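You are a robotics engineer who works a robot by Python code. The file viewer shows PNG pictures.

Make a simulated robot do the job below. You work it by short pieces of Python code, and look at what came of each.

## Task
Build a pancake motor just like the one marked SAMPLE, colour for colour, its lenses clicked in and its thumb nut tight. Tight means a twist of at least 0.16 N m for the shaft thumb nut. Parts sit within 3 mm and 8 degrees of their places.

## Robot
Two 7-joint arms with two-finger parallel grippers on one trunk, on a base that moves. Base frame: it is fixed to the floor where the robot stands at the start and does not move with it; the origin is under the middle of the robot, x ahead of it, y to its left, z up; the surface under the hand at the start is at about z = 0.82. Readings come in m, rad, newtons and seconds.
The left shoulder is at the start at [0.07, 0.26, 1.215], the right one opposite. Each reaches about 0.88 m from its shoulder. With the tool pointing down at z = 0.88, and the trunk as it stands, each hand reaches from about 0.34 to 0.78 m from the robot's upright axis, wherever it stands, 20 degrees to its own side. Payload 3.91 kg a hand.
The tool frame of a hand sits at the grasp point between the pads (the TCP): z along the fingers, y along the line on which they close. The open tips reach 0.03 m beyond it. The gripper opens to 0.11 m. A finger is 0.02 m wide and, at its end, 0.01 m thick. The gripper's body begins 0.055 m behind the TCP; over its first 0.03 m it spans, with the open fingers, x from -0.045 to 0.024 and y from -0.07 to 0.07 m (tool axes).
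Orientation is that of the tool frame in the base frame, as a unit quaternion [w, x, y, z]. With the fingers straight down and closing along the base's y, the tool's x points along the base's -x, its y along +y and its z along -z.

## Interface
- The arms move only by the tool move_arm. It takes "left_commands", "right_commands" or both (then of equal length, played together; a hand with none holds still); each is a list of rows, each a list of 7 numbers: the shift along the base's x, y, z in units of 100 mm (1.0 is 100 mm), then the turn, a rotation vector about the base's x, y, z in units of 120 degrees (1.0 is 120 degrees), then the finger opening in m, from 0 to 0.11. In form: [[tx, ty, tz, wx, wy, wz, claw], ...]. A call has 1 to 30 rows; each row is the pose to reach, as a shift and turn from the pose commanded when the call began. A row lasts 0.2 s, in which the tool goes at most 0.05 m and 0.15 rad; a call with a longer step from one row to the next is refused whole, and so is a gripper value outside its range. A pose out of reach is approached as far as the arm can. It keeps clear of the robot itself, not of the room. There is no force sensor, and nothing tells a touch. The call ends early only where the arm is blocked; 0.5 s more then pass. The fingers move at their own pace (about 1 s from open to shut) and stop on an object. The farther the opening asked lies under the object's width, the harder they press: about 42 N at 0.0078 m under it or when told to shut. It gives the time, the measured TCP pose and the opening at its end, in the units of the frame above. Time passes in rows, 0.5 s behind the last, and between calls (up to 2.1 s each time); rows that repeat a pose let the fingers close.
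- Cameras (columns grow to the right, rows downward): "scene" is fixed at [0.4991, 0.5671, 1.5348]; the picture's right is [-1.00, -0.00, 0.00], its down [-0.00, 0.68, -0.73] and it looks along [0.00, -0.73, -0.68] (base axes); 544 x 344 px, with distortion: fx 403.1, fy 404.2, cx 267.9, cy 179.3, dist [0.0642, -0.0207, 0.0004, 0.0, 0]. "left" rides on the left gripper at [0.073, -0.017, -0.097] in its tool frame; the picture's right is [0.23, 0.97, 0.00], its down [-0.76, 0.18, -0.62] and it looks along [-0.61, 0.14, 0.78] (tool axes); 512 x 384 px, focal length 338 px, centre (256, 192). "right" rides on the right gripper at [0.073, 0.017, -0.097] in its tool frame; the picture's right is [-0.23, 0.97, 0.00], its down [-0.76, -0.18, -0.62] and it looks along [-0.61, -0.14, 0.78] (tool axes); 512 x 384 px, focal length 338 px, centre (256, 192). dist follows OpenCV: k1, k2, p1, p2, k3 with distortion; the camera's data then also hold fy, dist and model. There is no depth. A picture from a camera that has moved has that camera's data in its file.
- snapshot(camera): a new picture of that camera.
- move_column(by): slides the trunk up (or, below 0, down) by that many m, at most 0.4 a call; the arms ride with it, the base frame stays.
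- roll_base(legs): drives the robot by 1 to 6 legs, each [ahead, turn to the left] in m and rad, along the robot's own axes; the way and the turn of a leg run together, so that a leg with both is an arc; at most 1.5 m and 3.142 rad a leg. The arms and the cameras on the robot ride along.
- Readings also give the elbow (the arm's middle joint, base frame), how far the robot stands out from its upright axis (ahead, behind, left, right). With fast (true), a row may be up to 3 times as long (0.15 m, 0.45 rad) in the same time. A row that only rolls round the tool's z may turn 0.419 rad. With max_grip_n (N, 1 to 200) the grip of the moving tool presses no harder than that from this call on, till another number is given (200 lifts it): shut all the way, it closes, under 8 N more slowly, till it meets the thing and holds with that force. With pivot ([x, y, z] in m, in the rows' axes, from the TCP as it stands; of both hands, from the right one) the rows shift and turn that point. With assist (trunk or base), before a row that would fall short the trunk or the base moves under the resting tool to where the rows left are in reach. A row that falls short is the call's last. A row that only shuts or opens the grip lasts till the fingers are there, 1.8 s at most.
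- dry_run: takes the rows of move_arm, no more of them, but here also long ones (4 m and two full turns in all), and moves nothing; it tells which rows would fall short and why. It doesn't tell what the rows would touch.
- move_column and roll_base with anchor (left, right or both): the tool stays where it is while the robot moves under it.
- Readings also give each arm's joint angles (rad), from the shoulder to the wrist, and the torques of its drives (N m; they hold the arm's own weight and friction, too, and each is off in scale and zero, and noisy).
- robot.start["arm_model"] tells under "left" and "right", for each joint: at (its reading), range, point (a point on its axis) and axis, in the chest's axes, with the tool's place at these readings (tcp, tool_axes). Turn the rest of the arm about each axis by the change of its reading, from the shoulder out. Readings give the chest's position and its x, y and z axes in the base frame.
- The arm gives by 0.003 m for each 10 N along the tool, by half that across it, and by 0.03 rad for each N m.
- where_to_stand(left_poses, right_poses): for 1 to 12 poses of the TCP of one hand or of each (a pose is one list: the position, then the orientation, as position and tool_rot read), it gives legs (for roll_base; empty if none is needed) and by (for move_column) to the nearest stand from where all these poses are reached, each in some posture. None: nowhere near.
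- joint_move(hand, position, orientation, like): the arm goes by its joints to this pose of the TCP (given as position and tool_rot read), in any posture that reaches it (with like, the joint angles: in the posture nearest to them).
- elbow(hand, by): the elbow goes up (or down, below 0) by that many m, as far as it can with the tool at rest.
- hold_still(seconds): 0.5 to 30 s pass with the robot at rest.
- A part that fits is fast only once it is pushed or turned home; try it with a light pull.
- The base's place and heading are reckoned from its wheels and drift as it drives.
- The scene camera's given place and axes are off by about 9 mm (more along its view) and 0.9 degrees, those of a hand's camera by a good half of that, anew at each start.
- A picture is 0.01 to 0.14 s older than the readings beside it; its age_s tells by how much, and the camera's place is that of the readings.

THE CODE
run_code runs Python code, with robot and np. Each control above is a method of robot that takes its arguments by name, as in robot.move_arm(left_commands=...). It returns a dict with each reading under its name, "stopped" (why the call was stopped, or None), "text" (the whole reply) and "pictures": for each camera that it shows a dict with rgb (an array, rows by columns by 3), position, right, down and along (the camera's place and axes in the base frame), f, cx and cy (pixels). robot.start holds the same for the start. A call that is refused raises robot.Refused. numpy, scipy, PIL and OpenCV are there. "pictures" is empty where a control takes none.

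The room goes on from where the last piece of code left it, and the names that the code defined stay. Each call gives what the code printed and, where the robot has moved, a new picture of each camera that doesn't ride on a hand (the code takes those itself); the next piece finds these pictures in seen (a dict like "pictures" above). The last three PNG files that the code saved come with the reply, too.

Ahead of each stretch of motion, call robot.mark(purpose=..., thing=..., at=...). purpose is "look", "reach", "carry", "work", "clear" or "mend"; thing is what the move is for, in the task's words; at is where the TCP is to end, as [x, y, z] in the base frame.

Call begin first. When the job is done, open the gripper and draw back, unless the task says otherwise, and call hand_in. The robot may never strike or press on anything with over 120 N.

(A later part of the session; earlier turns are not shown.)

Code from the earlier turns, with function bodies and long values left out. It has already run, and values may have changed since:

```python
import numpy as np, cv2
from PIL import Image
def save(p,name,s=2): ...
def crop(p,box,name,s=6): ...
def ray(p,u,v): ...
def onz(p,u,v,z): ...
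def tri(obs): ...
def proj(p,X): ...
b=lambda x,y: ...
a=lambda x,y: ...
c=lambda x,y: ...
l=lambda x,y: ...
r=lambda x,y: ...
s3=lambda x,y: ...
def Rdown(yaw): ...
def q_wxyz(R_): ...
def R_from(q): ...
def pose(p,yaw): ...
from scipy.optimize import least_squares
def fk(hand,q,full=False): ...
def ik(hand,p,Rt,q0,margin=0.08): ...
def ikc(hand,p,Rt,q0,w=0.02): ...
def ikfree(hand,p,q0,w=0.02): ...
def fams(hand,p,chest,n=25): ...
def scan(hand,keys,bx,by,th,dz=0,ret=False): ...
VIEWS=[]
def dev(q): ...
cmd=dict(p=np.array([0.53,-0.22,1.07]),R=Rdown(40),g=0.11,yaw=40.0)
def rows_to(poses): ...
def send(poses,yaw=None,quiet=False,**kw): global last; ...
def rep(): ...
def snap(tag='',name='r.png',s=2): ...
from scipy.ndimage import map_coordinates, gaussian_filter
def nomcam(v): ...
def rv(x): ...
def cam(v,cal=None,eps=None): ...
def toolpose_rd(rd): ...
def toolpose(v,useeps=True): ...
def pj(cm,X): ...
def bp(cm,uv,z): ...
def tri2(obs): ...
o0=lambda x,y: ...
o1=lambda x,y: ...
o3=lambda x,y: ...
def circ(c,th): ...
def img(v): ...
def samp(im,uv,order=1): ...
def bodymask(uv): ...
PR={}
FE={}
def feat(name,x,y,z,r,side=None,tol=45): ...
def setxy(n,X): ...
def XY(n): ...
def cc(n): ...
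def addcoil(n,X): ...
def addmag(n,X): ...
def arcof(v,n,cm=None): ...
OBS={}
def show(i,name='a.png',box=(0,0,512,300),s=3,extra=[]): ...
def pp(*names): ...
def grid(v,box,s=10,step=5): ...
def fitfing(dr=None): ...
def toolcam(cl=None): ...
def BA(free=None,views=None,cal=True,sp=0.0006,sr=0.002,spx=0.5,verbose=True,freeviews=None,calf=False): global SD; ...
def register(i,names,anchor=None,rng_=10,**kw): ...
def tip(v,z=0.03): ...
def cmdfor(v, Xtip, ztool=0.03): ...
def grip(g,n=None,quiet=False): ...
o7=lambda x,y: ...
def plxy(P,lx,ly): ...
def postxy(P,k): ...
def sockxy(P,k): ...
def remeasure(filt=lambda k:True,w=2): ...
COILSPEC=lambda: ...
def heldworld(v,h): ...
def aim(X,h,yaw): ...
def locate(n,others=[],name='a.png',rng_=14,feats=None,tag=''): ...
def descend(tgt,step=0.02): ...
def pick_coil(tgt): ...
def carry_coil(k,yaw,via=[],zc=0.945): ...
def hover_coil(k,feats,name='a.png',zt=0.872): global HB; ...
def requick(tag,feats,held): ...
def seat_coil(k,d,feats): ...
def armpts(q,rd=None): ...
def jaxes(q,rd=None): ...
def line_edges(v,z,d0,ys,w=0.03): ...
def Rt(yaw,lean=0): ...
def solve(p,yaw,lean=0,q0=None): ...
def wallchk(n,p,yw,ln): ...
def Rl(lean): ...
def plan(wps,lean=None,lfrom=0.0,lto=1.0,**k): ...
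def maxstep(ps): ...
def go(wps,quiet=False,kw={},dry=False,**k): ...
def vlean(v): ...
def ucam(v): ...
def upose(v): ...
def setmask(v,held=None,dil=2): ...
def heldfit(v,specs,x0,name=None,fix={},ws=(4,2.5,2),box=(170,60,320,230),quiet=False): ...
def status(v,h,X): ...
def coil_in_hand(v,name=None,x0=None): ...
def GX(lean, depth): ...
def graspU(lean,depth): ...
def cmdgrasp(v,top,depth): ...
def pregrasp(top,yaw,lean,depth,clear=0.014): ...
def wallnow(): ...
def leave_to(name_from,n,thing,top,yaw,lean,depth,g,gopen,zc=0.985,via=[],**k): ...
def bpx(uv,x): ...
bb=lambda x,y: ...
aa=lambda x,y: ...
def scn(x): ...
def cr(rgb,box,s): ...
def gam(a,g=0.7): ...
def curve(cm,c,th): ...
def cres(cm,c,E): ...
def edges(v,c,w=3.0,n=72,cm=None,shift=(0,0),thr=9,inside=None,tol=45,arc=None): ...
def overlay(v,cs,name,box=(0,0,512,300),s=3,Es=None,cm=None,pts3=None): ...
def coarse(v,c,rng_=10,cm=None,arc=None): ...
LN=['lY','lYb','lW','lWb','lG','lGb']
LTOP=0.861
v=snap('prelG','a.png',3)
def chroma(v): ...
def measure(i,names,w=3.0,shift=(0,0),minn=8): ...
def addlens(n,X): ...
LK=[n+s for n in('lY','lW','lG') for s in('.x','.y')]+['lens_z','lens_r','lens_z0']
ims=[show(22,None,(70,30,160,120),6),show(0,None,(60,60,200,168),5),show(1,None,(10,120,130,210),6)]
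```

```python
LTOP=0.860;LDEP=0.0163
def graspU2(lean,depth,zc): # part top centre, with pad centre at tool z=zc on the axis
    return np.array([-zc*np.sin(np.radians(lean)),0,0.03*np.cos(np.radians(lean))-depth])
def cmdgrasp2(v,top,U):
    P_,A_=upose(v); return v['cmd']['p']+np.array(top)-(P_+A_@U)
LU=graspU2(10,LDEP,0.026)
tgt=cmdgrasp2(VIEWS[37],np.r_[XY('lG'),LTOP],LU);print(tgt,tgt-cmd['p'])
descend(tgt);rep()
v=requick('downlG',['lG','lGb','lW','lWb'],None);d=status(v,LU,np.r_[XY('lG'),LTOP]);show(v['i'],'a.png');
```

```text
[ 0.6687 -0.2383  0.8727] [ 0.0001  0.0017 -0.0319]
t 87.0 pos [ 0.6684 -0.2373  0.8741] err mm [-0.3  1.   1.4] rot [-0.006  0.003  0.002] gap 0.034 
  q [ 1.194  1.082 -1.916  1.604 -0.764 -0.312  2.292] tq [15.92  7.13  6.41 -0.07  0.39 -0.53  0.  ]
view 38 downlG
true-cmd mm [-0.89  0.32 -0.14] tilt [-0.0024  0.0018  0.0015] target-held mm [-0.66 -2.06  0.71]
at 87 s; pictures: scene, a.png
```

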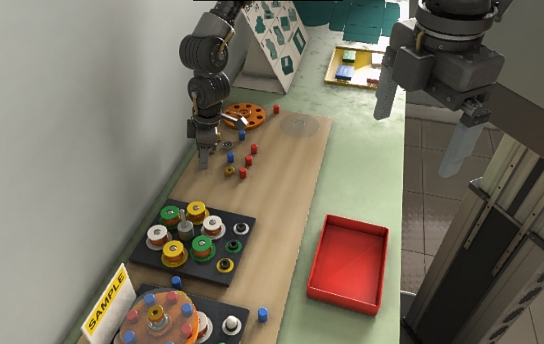

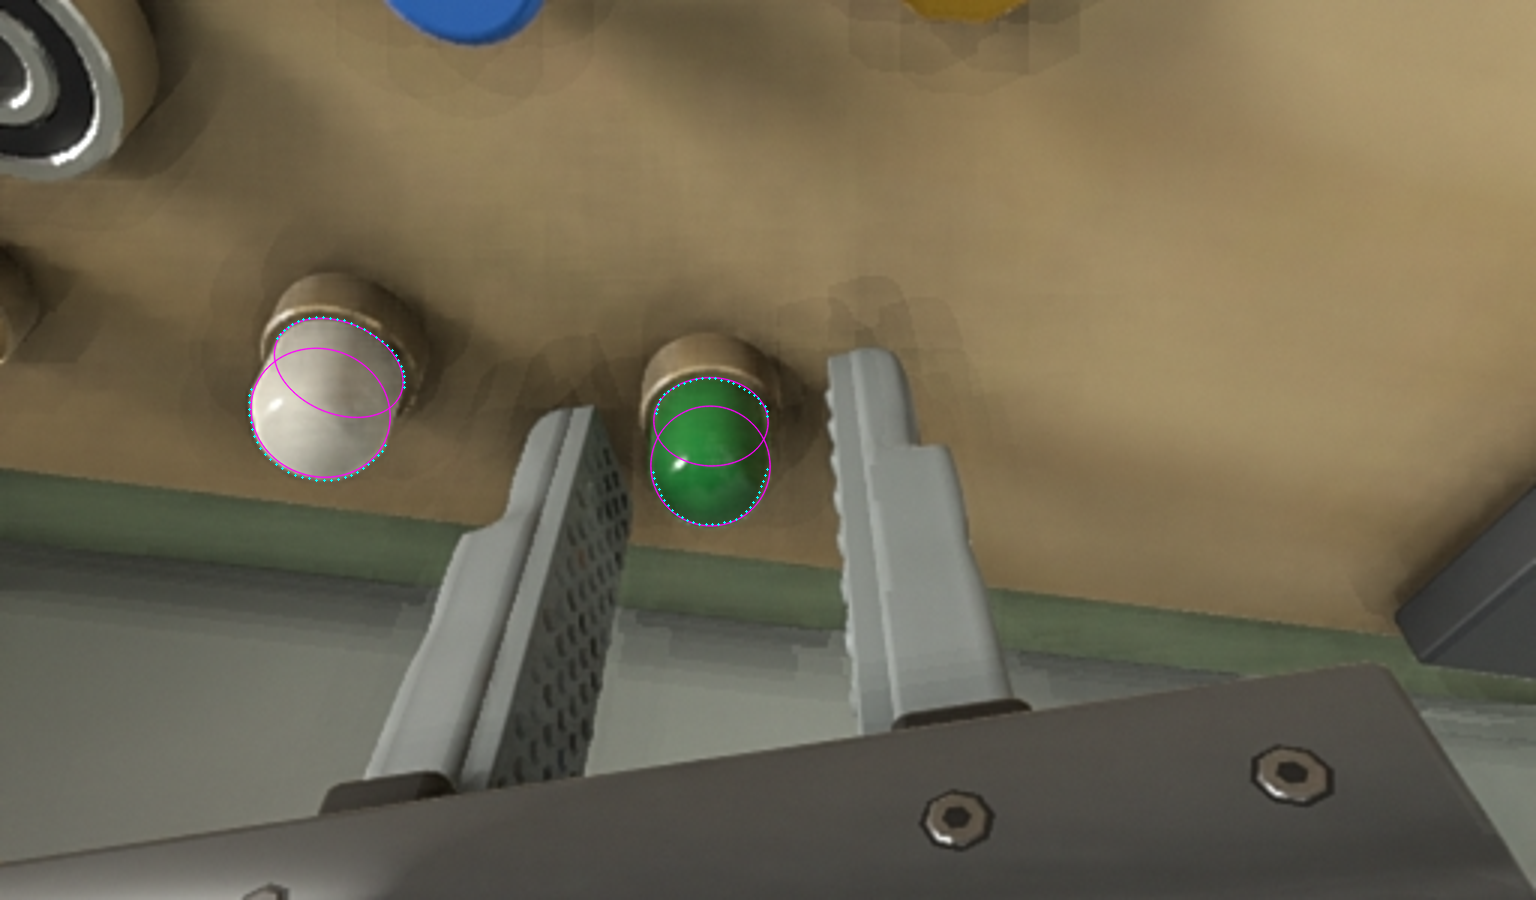

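```python
def close_at(d,n,g=0.0,gain=0.8):
    p=cmd['p']+np.array(d)*gain
    return send([(p,cmd['R'],g),(p,cmd['R'],g)],max_grip_n=n)
close_at([d[0],d[1],0.0],45)
v=snap('grasplG','a.png',3);setmask(v)
```

```text
t 87.6 pos [ 0.6676 -0.2422  0.873 ] err mm [-0.6 -2.3  0.3] rot [-0.006  0.003  0.002] gap 0.0168 
  q [ 1.19   1.089 -1.916  1.607 -0.763 -0.312  2.288] tq [15.62  6.76  6.57 -0.35  0.28 -0.49  0.01]
view 39 grasplG
at 88 s; pictures: scene, a.png
```

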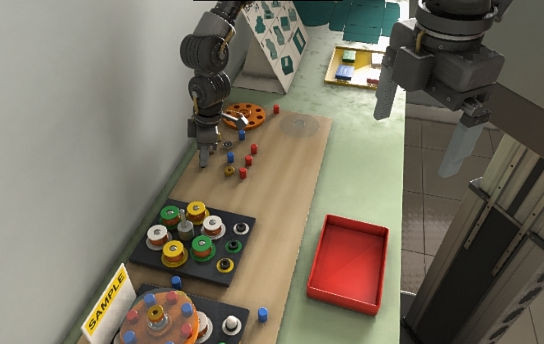

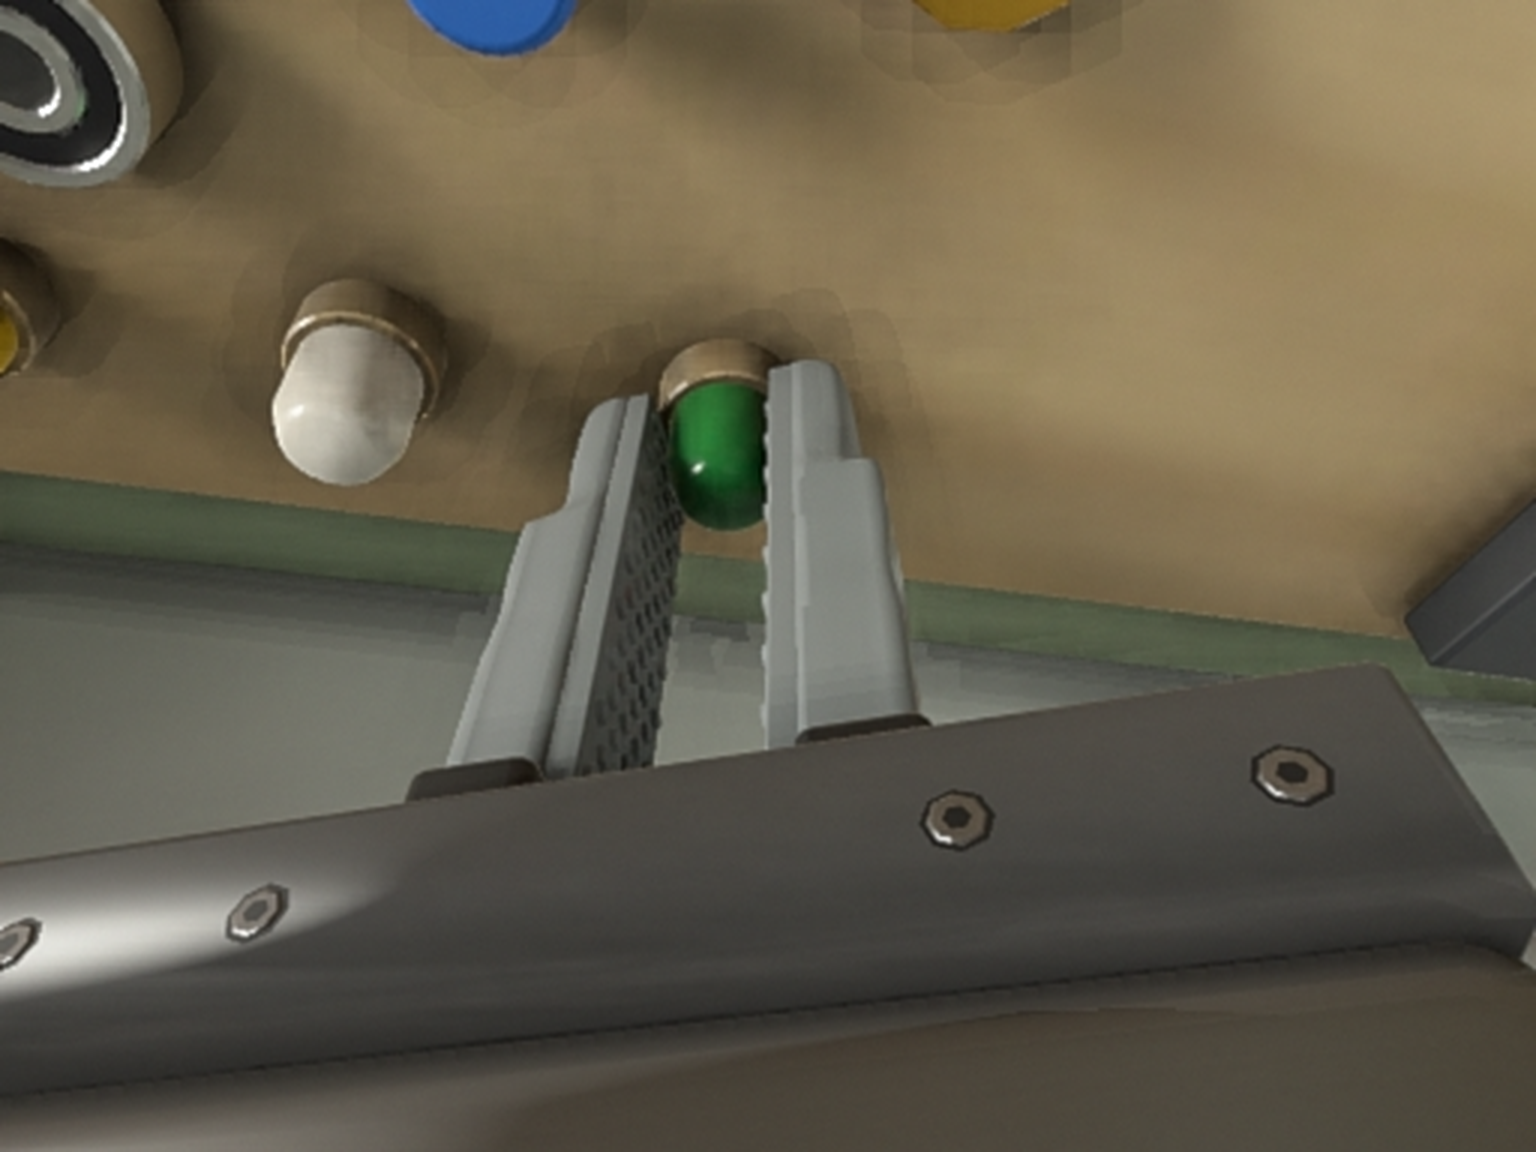

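```python
i=v['i'];measure(i,['lG','lGb','lW','lWb'],w=3)
for w in (2,1.5): BA(free=[],views=[i],cal=False,sp=0.001,verbose=False);measure(i,['lG','lGb','lW','lWb'],w=w)
P_,A_=upose(v);HL=A_.T@(np.r_[XY('lG'),PR['lens_z0']]-P_);print('shoulder in hand',HL*1000,v['eps']*1000)
HL[1]=0.0001
t_=aim(sockxy(PR,'G')+[PR['pl.kz']+0.008+0.007],HL,40)
robot.mark(purpose='carry',thing='green lens',at=[float(t_[0]),float(t_[1]),0.888])
go([np.r_[cmd['p'][:2],0.935],np.r_[t_[:2],0.94],t_],yaw=40,rad=0.03,yfrom=0.2,yto=0.85)
```

```text
shoulder in hand [-5.1634  0.0973 31.2377] [-0.6996  0.1803 -1.3533  0.2911 -0.1007 -0.0697]
t 90.6 pos [0.5695 0.0351 0.9017] err mm [0.2 1.8 0. ] rot [ 0.002  0.001 -0.002] gap 0.0166 
  q [ 1.278  0.534 -1.892  1.777 -1.038 -0.478  2.484] tq [21.31  2.59  7.21  1.03  0.14 -0.44  0.06]
at 91 s; pictures: scene
```

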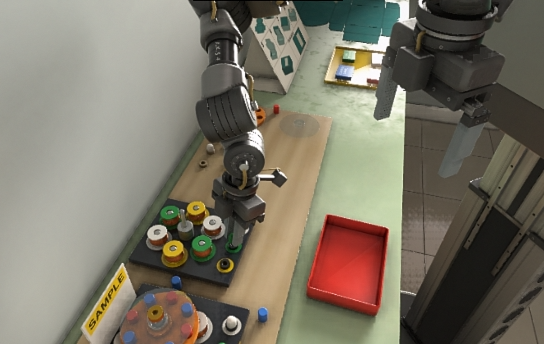

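```python
v=requick('hoverlG',['spG','spY','spW','cWn','cGn','padGn','padWn','skG','skY'],[(HL[0],0,HL[2]-0.02,HL[2]+0.006,0.0095)])
show(v['i'],'a.png');
uc=ucam(v)
overlay(v,[np.r_[HL,0.009],np.r_[HL-[0,0,0.0098],0.009,1],np.r_[HL+[0,0,0.007],0.005]],'b.png',(200,70,290,190),9,cm=uc)
d=status(v,HL,sockxy(PR,'G')+[PR['pl.kz']])
```

```text
view 40 hoverlG
true-cmd mm [-0.48  1.9   0.33] tilt [-0.0001  0.0012 -0.0037] target-held mm [  0.51  -1.88 -15.33]
at 91 s; pictures: a.png, b.png
```

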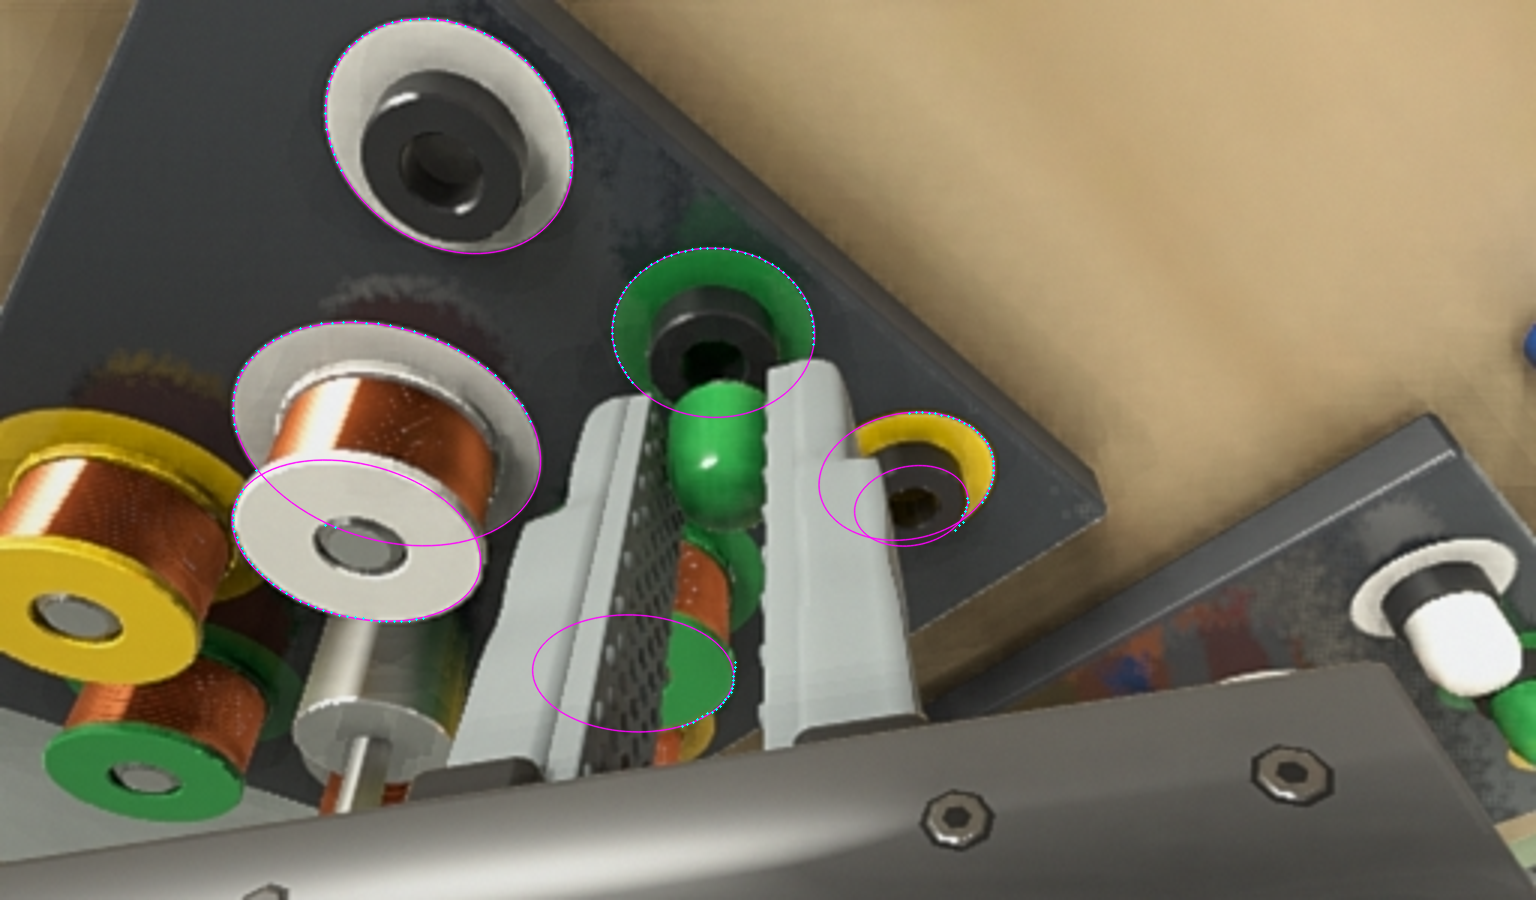

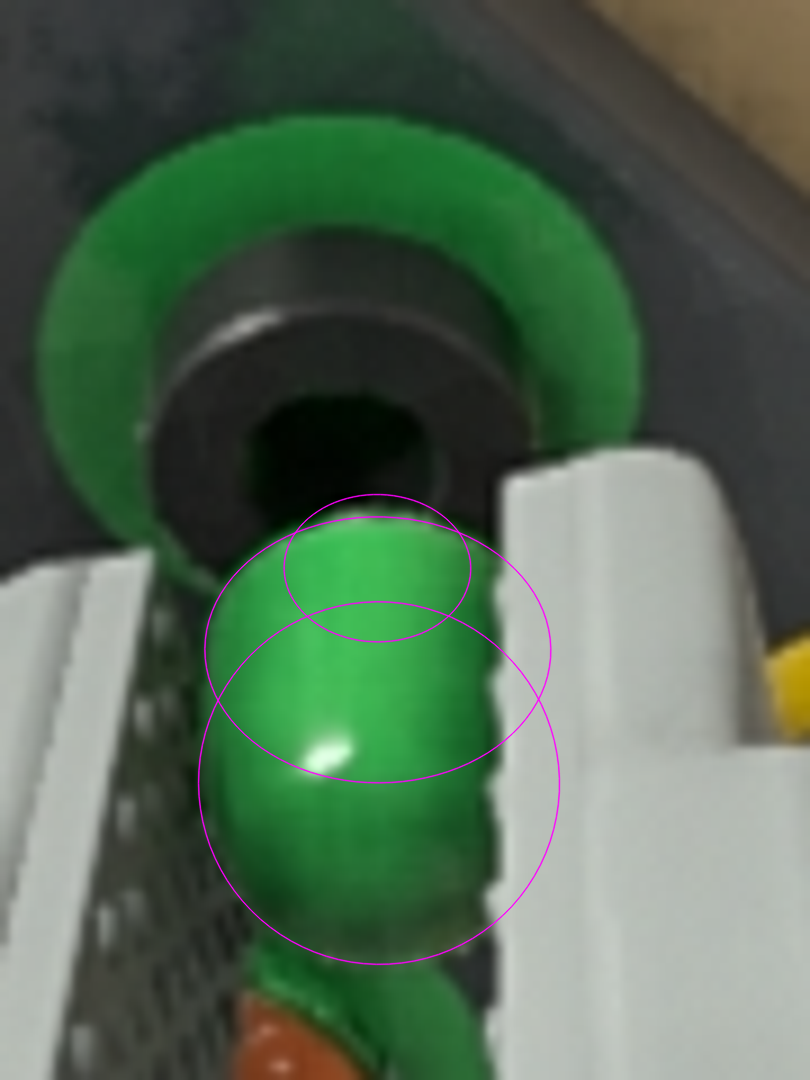

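```python
p0=cmd['p']+[d[0]*0.8,d[1]*0.8,0]
send([(p0+[0,0,-dz],cmd['R'],0.0) for dz in [0.002,0.005,0.0068]])
FS=['spG','spY','spW','cWn','padWn','padGn','skW']
LH=lambda:[(HL[0],0,HL[2]-0.02,HL[2]+0.006,0.0095)]
v=requick('mouthlG',FS,LH());d=status(v,HL,sockxy(PR,'G')+[PR['pl.kz']]);show(v['i'],'a.png');
```

```text
t 91.8 pos [0.569  0.0327 0.8942] err mm [-0.7  0.9 -0.7] rot [ 0.002  0.003 -0.002] gap 0.0166 
  q [ 1.264  0.534 -1.894  1.761 -1.023 -0.483  2.464] tq [20.53  1.8   7.21  1.2   0.16 -0.55  0.1 ]
view 41 mouthlG
true-cmd mm [-0.28  1.9   0.32] tilt [ 0.0022  0.001  -0.0032] target-held mm [-0.11 -0.45 -8.53]
at 92 s; pictures: scene, a.png
```

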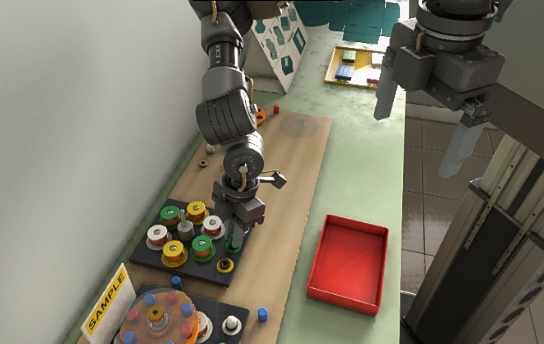

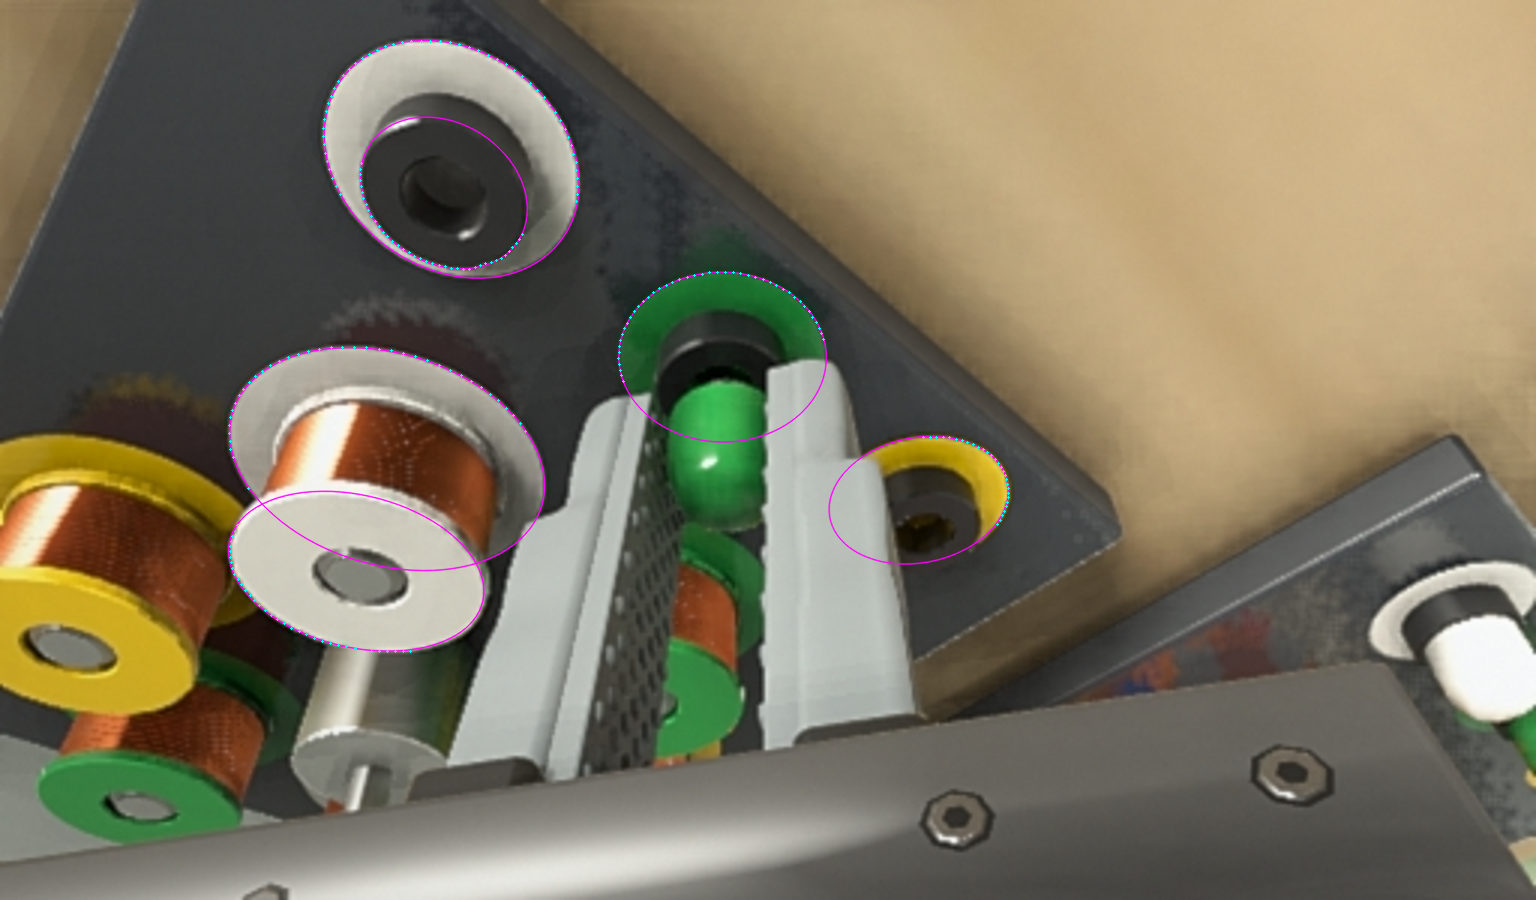

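```python
def lens_in_hand(v,H,name=None):
    tc=ucam(v); vv=chroma(v); vv=dict(rgb=v['rgb'],f32=vv['f32'],mask=v['fmask']); x=np.array(H,float)
    for w in (3,2,1.5):
        cs=lambda x:[np.r_[x,PR['lens_r']],np.r_[x-[0,0,PR['lens_z']-PR['lens_z0']],PR['lens_r'],1]]
        Es=[edges(vv,c_,w=w,cm=tc,tol=0,arc=a_,n=90) for c_,a_ in zip(cs(x),[(-90,60),(90,60)])]
        s=least_squares(lambda t:np.concatenate([cres(tc,c_,E) for c_,E in zip(cs(np.r_[H[0],t]),Es) if len(E)]),x[1:],loss='cauchy',f_scale=0.5,x_scale=0.001)
        x=np.r_[H[0],s.x]
    print('lens in hand (x fixed)',(x*1000).round(2),[len(E) for E in Es])
    if name: overlay(v,cs(x),name,(200,90,290,190),9,Es,cm=tc)
    return x
lens_in_hand(VIEWS[41],HL)
robot.mark(purpose='work',thing='green lens',at=[float(cmd['p'][0]),float(cmd['p'][1]),0.886])
p0=cmd['p']+[d[0],d[1],0]
send([(p0+[0,0,-dz],cmd['R'],0.0) for dz in [0.0015,0.004,0.0065,0.0085,0.0095]])
v=requick('inlG',FS,LH());d=status(v,HL,sockxy(PR,'G')+[PR['pl.kz']]);show(v['i'],'a.png');h=lens_in_hand(v,HL,'b.png')
```

```text
lens in hand (x fixed) [-5.16 -0.24 32.8 ] [24, 13]
t 93.0 pos [0.5688 0.0319 0.8877] err mm [-0.8  0.5  2.3] rot [-0.     0.002 -0.001] gap 0.0166 
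  q [ 1.248  0.532 -1.895  1.74  -1.004 -0.489  2.44 ] tq [18.75  3.94  5.62 -0.17 -0.39 -0.54  0.01]
view 42 inlG
true-cmd mm [-0.5   1.62  2.11] tilt [ 0.0019 -0.0014 -0.0017] target-held mm [ 0.16  0.29 -0.82]
lens in hand (x fixed) [-5.16 -0.31 32.68] [24, 11]
at 93 s; pictures: scene, a.png, b.png
```

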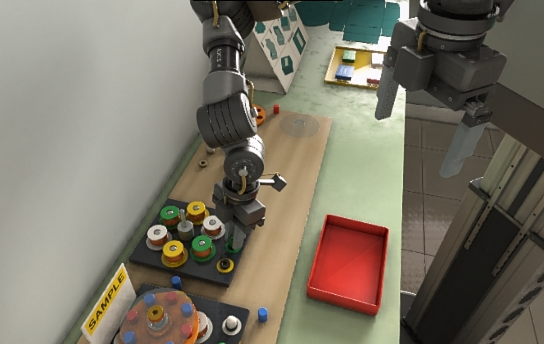

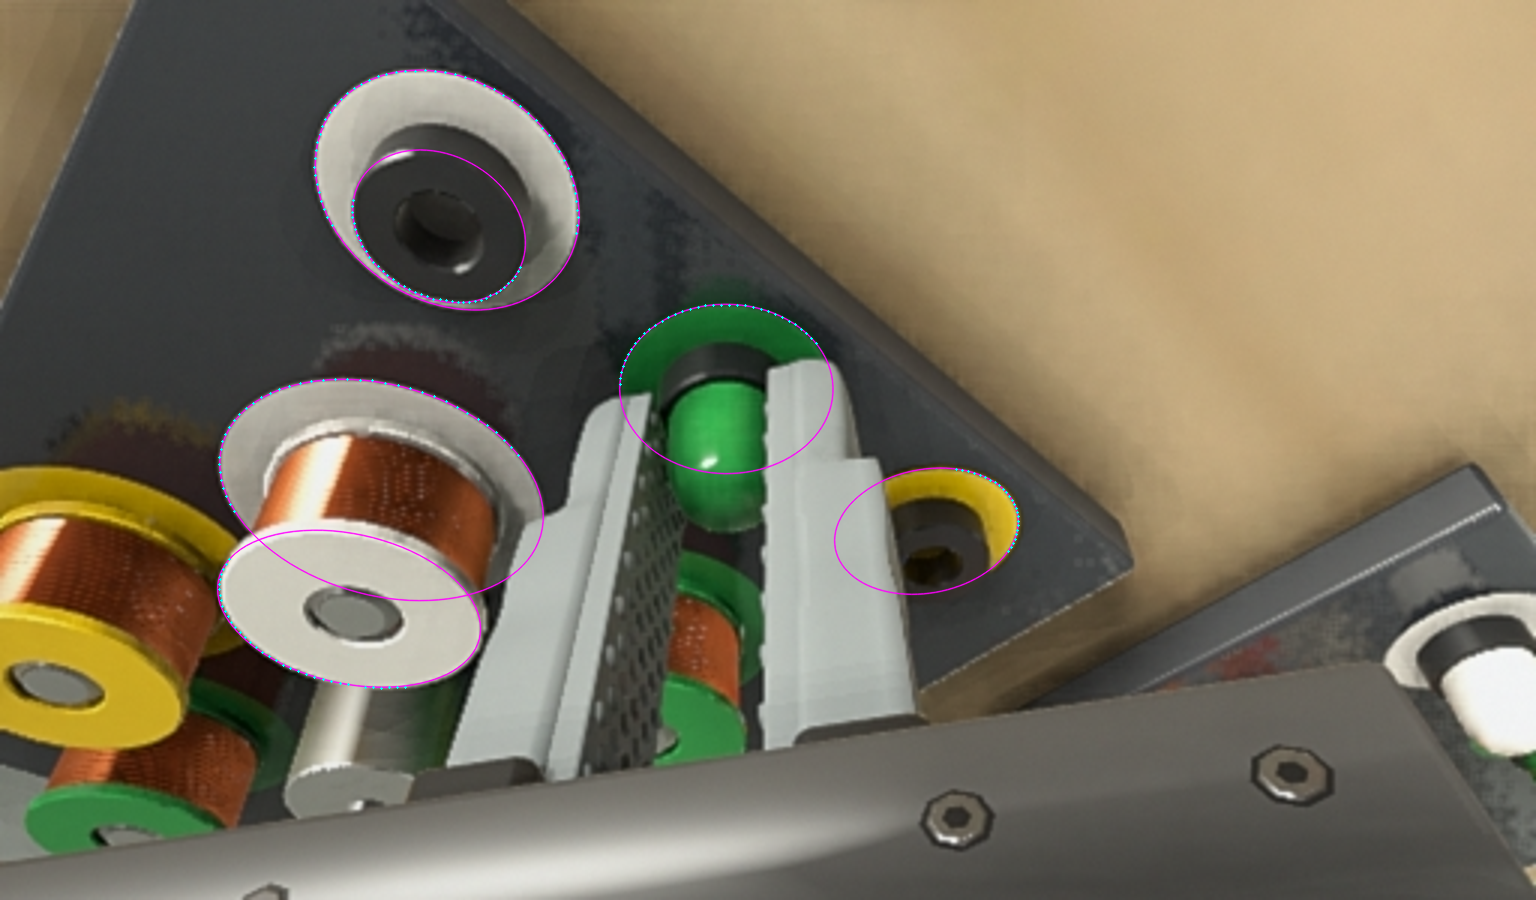

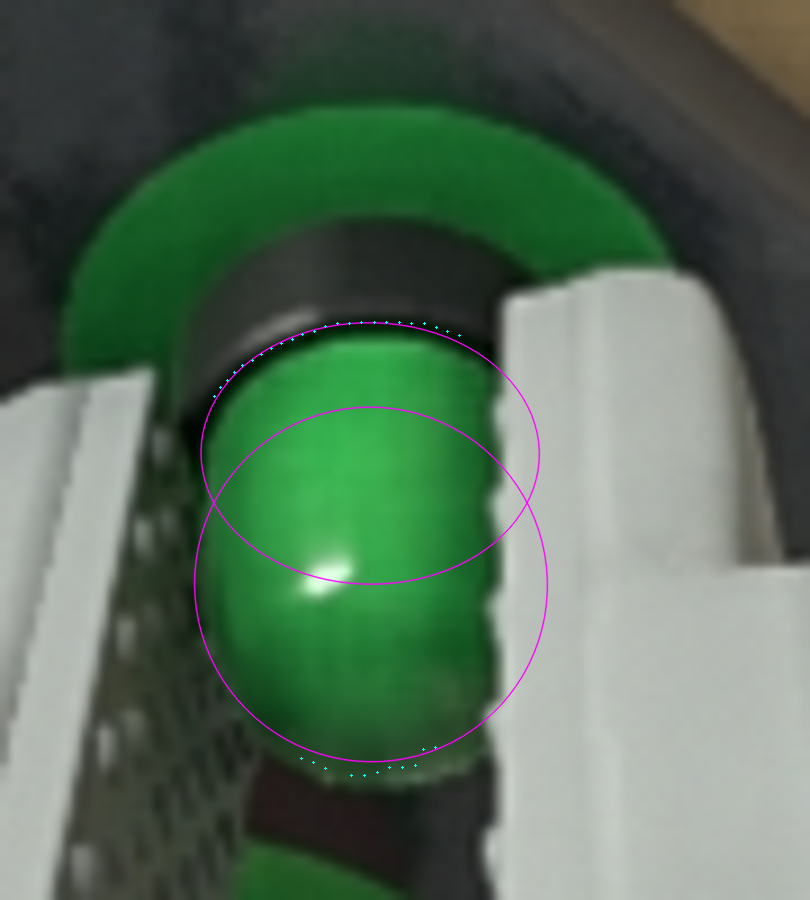

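```python
def lens_in_hand(v,H,name=None):
    tc=ucam(v); vv=dict(rgb=v['rgb'],mask=v['fmask']); x=np.array(H,float)
    cs=lambda x:[np.r_[x,PR['lens_r']],np.r_[x-[0,0,PR['lens_z']-PR['lens_z0']],PR['lens_r'],1]]
    for w in (3,2,1.5):
        Es=[edges(vv,c_,w=w,cm=tc,tol=0,arc=a_,n=90) for c_,a_ in zip(cs(x),[(-90,60),(90,50)])]
        s=least_squares(lambda t:np.concatenate([cres(tc,c_,E) for c_,E in zip(cs(np.r_[H[0],t]),Es[:1]) if len(E)]),x[1:],loss='cauchy',f_scale=0.5,x_scale=0.001)
        x=np.r_[H[0],s.x]
    print('lens in hand (x fixed)',(x*1000).round(2),[len(E) for E in Es],'dome res',np.median(cres(tc,cs(x)[1],Es[1])).round(2) if len(Es[1]) else None)
    if name: overlay(v,cs(x),name,(200,90,290,190),9,Es,cm=tc)
    return x
lens_in_hand(VIEWS[42],HL)
pseat=cmd['p']+[0,0,0.0018]
p0=cmd['p'].copy()
send([(p0+[0,0,-dz],cmd['R'],0.0) for dz in [0.002,0.004,0.006]])
v=requick('presslG',FS,LH());h=lens_in_hand(v,HL,'b.png');d=status(v,h,sockxy(PR,'G')+[PR['pl.kz']]);show(v['i'],'a.png');
```

```text
lens in hand (x fixed) [-5.16  0.08 31.42] [24, 12] dome res 1.1
t 93.7 pos [0.5687 0.0319 0.8876] err mm [-0.9  0.5  8.2] rot [ 0.004 -0.003 -0.001] gap 0.0166 
  q [ 1.244  0.534 -1.894  1.738 -1.002 -0.494  2.436] tq [12.46  2.63  3.05 -0.68  0.13 -0.12  0.  ]
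view 43 presslG
lens in hand (x fixed) [-5.16  0.06 31.41] [24, 10] dome res 1.26
true-cmd mm [-0.62  1.61  8.12] tilt [ 0.0035 -0.0042 -0.0021] target-held mm [ 0.15  0.27 -0.68]
at 94 s; pictures: scene, b.png, a.png
```

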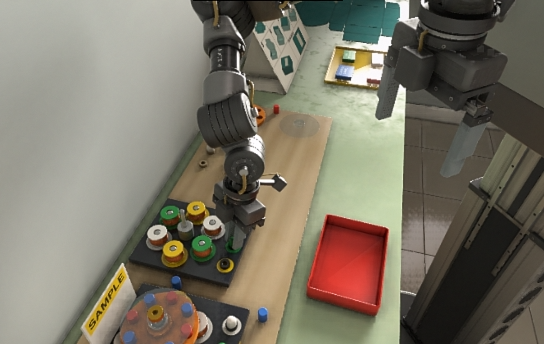

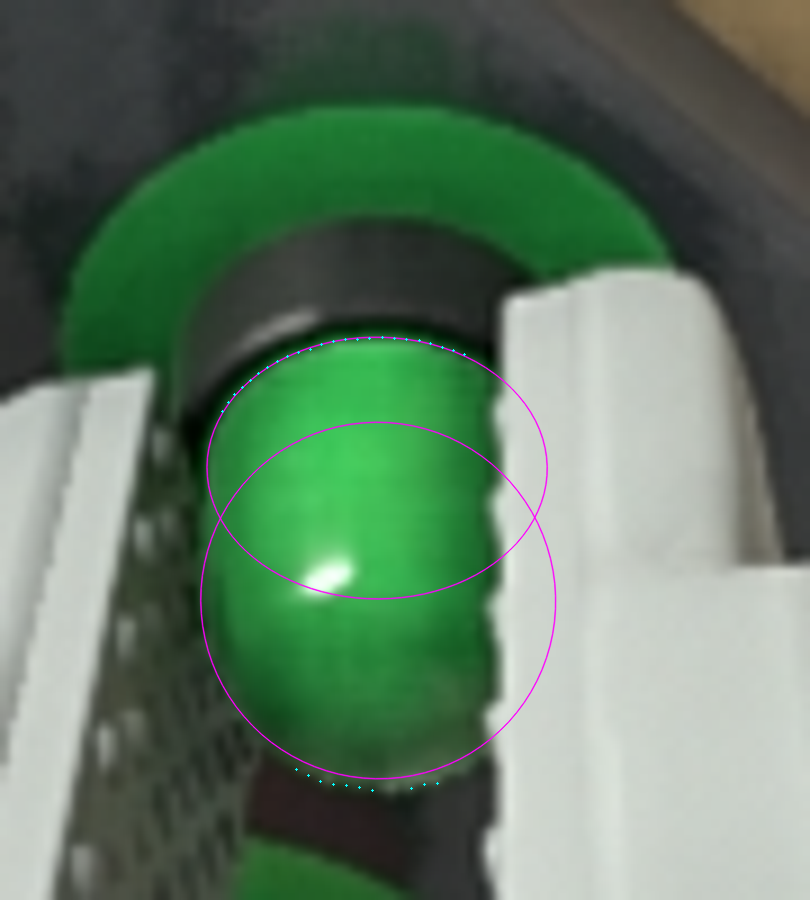

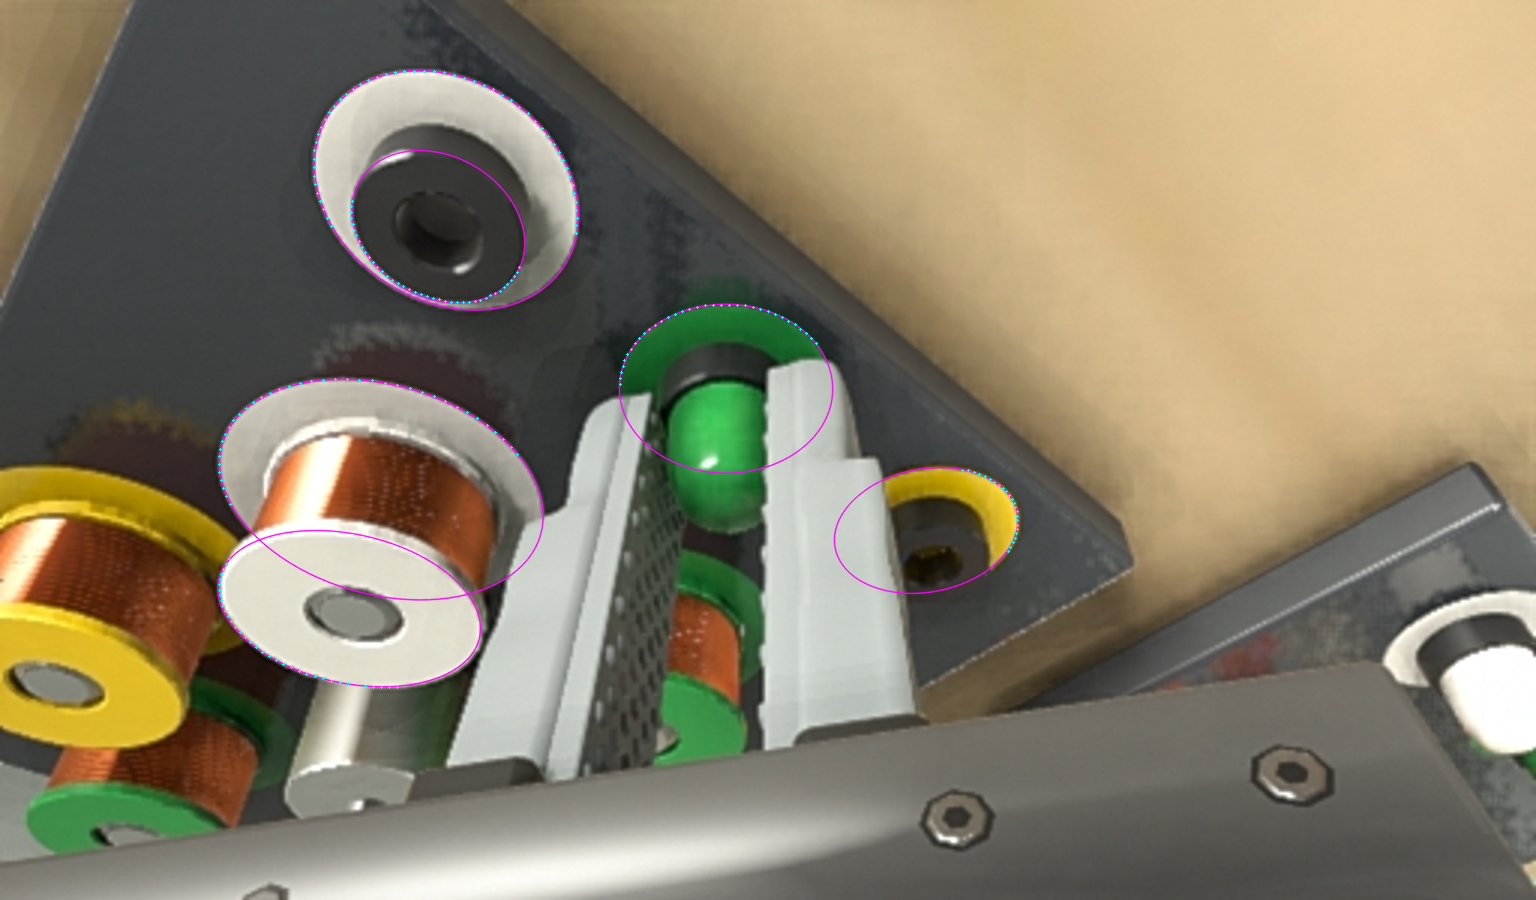

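```python
send([(pseat+[0,0,dz],cmd['R'],0.0) for dz in [-0.002,0.001,0.0025]])
v=requick('pulllG',FS,LH());h=lens_in_hand(v,HL,'b.png');d=status(v,h,sockxy(PR,'G')+[PR['pl.kz']]);show(v['i'],'a.png');
```

```text
t 94.5 pos [0.5688 0.0319 0.8876] err mm [-0.8  0.5 -2.1] rot [0.002 0.001 0.001] gap 0.0166 
  q [ 1.258  0.531 -1.915  1.747 -0.993 -0.485  2.449] tq [22.77  4.54  8.08  0.47 -0.31 -0.81 -0.02]
view 44 pulllG
lens in hand (x fixed) [-5.16  0.06 31.4 ] [24, 10] dome res 1.22
true-cmd mm [-0.46  1.64 -2.27] tilt [ 0.0025 -0.0011 -0.0001] target-held mm [ 0.1   0.27 -0.58]
at 95 s; pictures: scene, b.png, a.png
```

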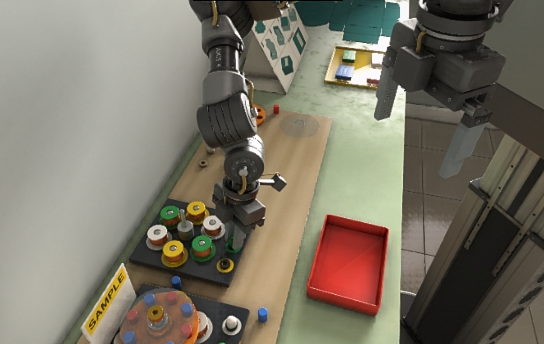

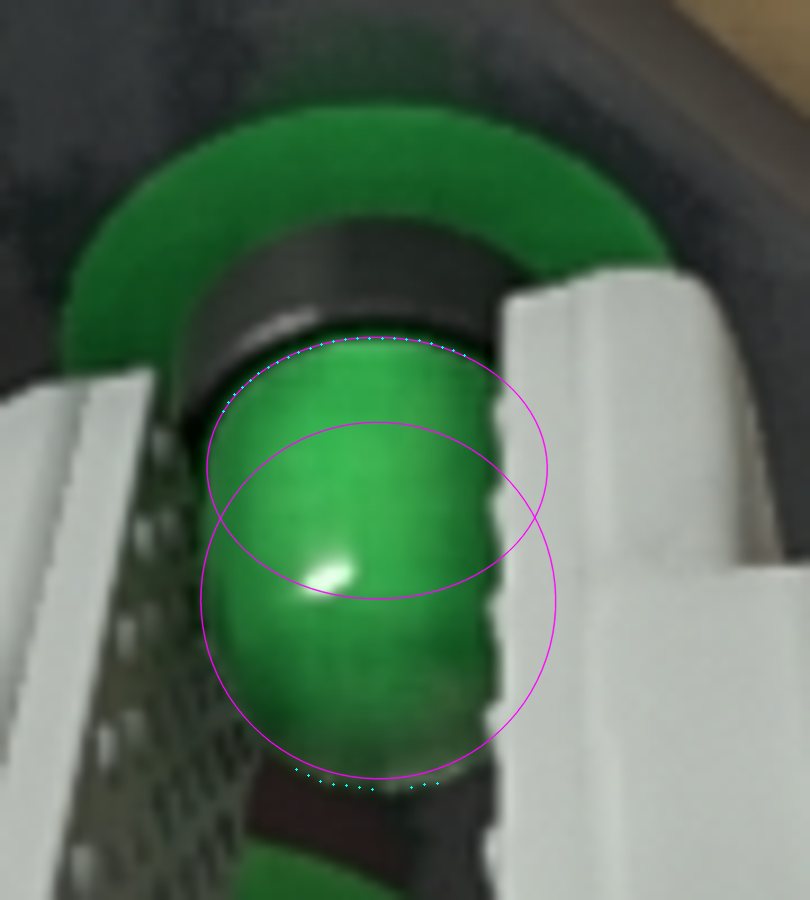

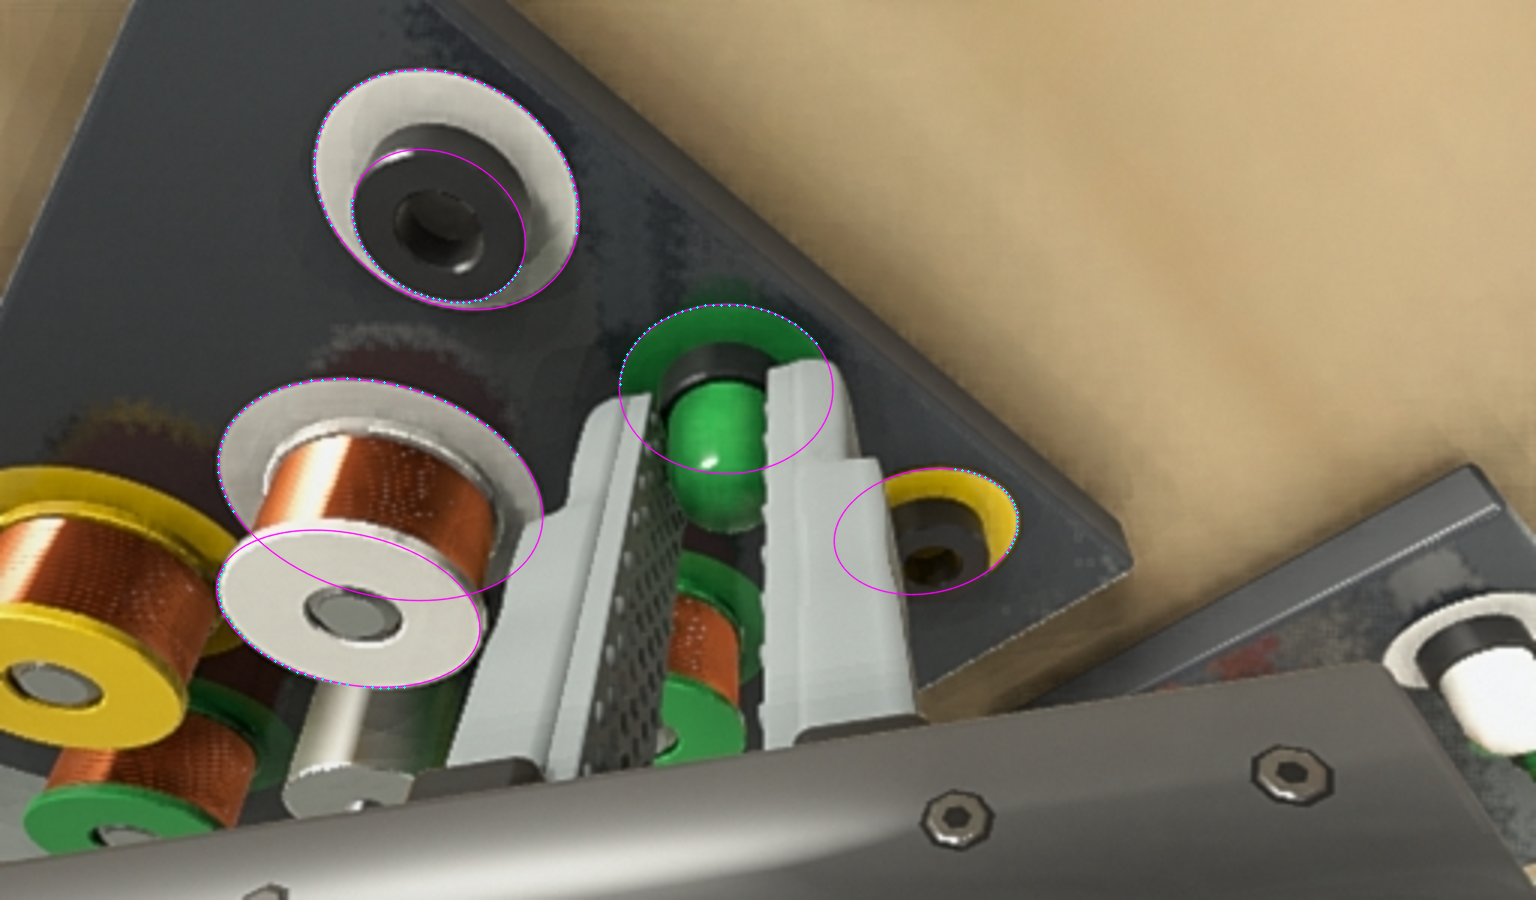

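```python
def leave2(name_from,thing,t_,zend,yaw,lean,g,gopen,zc,via=[],zin=None,**k):
    robot.mark(purpose='clear',thing=name_from,at=[float(cmd['p'][0]),float(cmd['p'][1]),zc])
    grip(gopen,quiet=True)
    robot.mark(purpose='reach',thing=thing,at=[float(t_[0]),float(t_[1]),float(zend)])
    kk=dict(yaw=yaw,lean=lean,yfrom=0.2,yto=0.85,lfrom=0.2,lto=0.7,g=g,gfrom=0.25,rad=0.03);kk.update(k)
    go([np.r_[cmd['p'][:2],zc]]+via+[np.r_[t_[:2],zin or t_[2]+0.03],t_],**kk); wallnow()
t_=aim(np.r_[XY('lW'),LTOP+LDEP+0.012],LU,8)
leave2('green lens','white lens',t_,0.873,8,10,0.034,0.03,0.935)
```

```text
t 98.6 pos [ 0.6538 -0.2933  0.9023] err mm [ 0.6 -0.4  0.8] rot [ 0.    -0.002 -0.003] gap 0.0337 
  q [ 1.234  1.251 -1.913  1.7   -0.785 -0.295  2.251] tq [14.24  7.26  6.94 -0.2   0.28 -0.58  0.05]
wall ext [0.677 0.75  0.734]
at 99 s; pictures: scene
```

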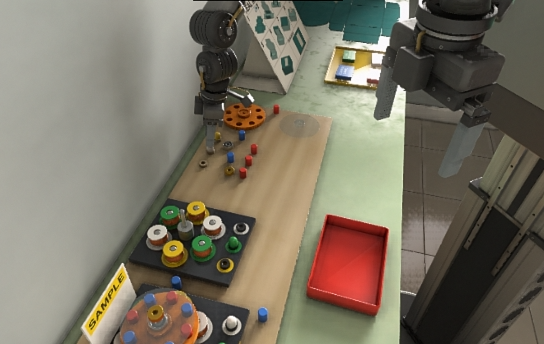

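```python
def pre_and_down(n,top_z,U,feats,others,gain=0.5,name='a.png'):
    v=snap('pre'+n,None);i=v['i'];setmask(v)
    sh=coarse(v,cc(feats[0]),12,arc=(90,100))
    measure(i,feats+others,w=3,shift=sh)
    for w in (2.5,1.8):
        BA(free=[],views=[i],cal=False,sp=0.001,verbose=False); measure(i,feats+others,w=w)
    r_=BA(free=[],views=[i],cal=False,sp=0.001,verbose=False)
    good=np.abs(v['eps'][:3]).max()<0.003 and all(len(OBS.get((i,f),[]))>=10 for f in feats) and np.median(np.abs(np.concatenate([r_[(i,f)] for f in feats])))<0.8
    print('shift',sh,'eps',(v['eps']*1000).round(1),'good',good)
    show(i,'b.png',s=2)
    if not good: return None
    t1=cmdgrasp2(v,np.r_[XY(n),top_z],U); t0=aim(np.r_[XY(n),top_z],U,cmd['yaw'])
    descend(t0+gain*(t1-t0)); 
    v=requick('down'+n,feats+others,None);d=status(v,U,np.r_[XY(n),top_z]);show(v['i'],name,s=2)
    return d
d=pre_and_down('lW',LTOP,LU,['lW','lWb'],['lY','lYb'])
```

```text
view 45 prelW
shift [0. 1.] eps [ 0.7 -0.3 -1.2 -0.  -0.5 -0.2] good True
view 46 downlW
true-cmd mm [ 1.37 -0.6  -0.57] tilt [ 0.0005 -0.002  -0.0023] target-held mm [-1.1   0.21  0.69]
at 99 s; pictures: scene, b.png, a.png
```

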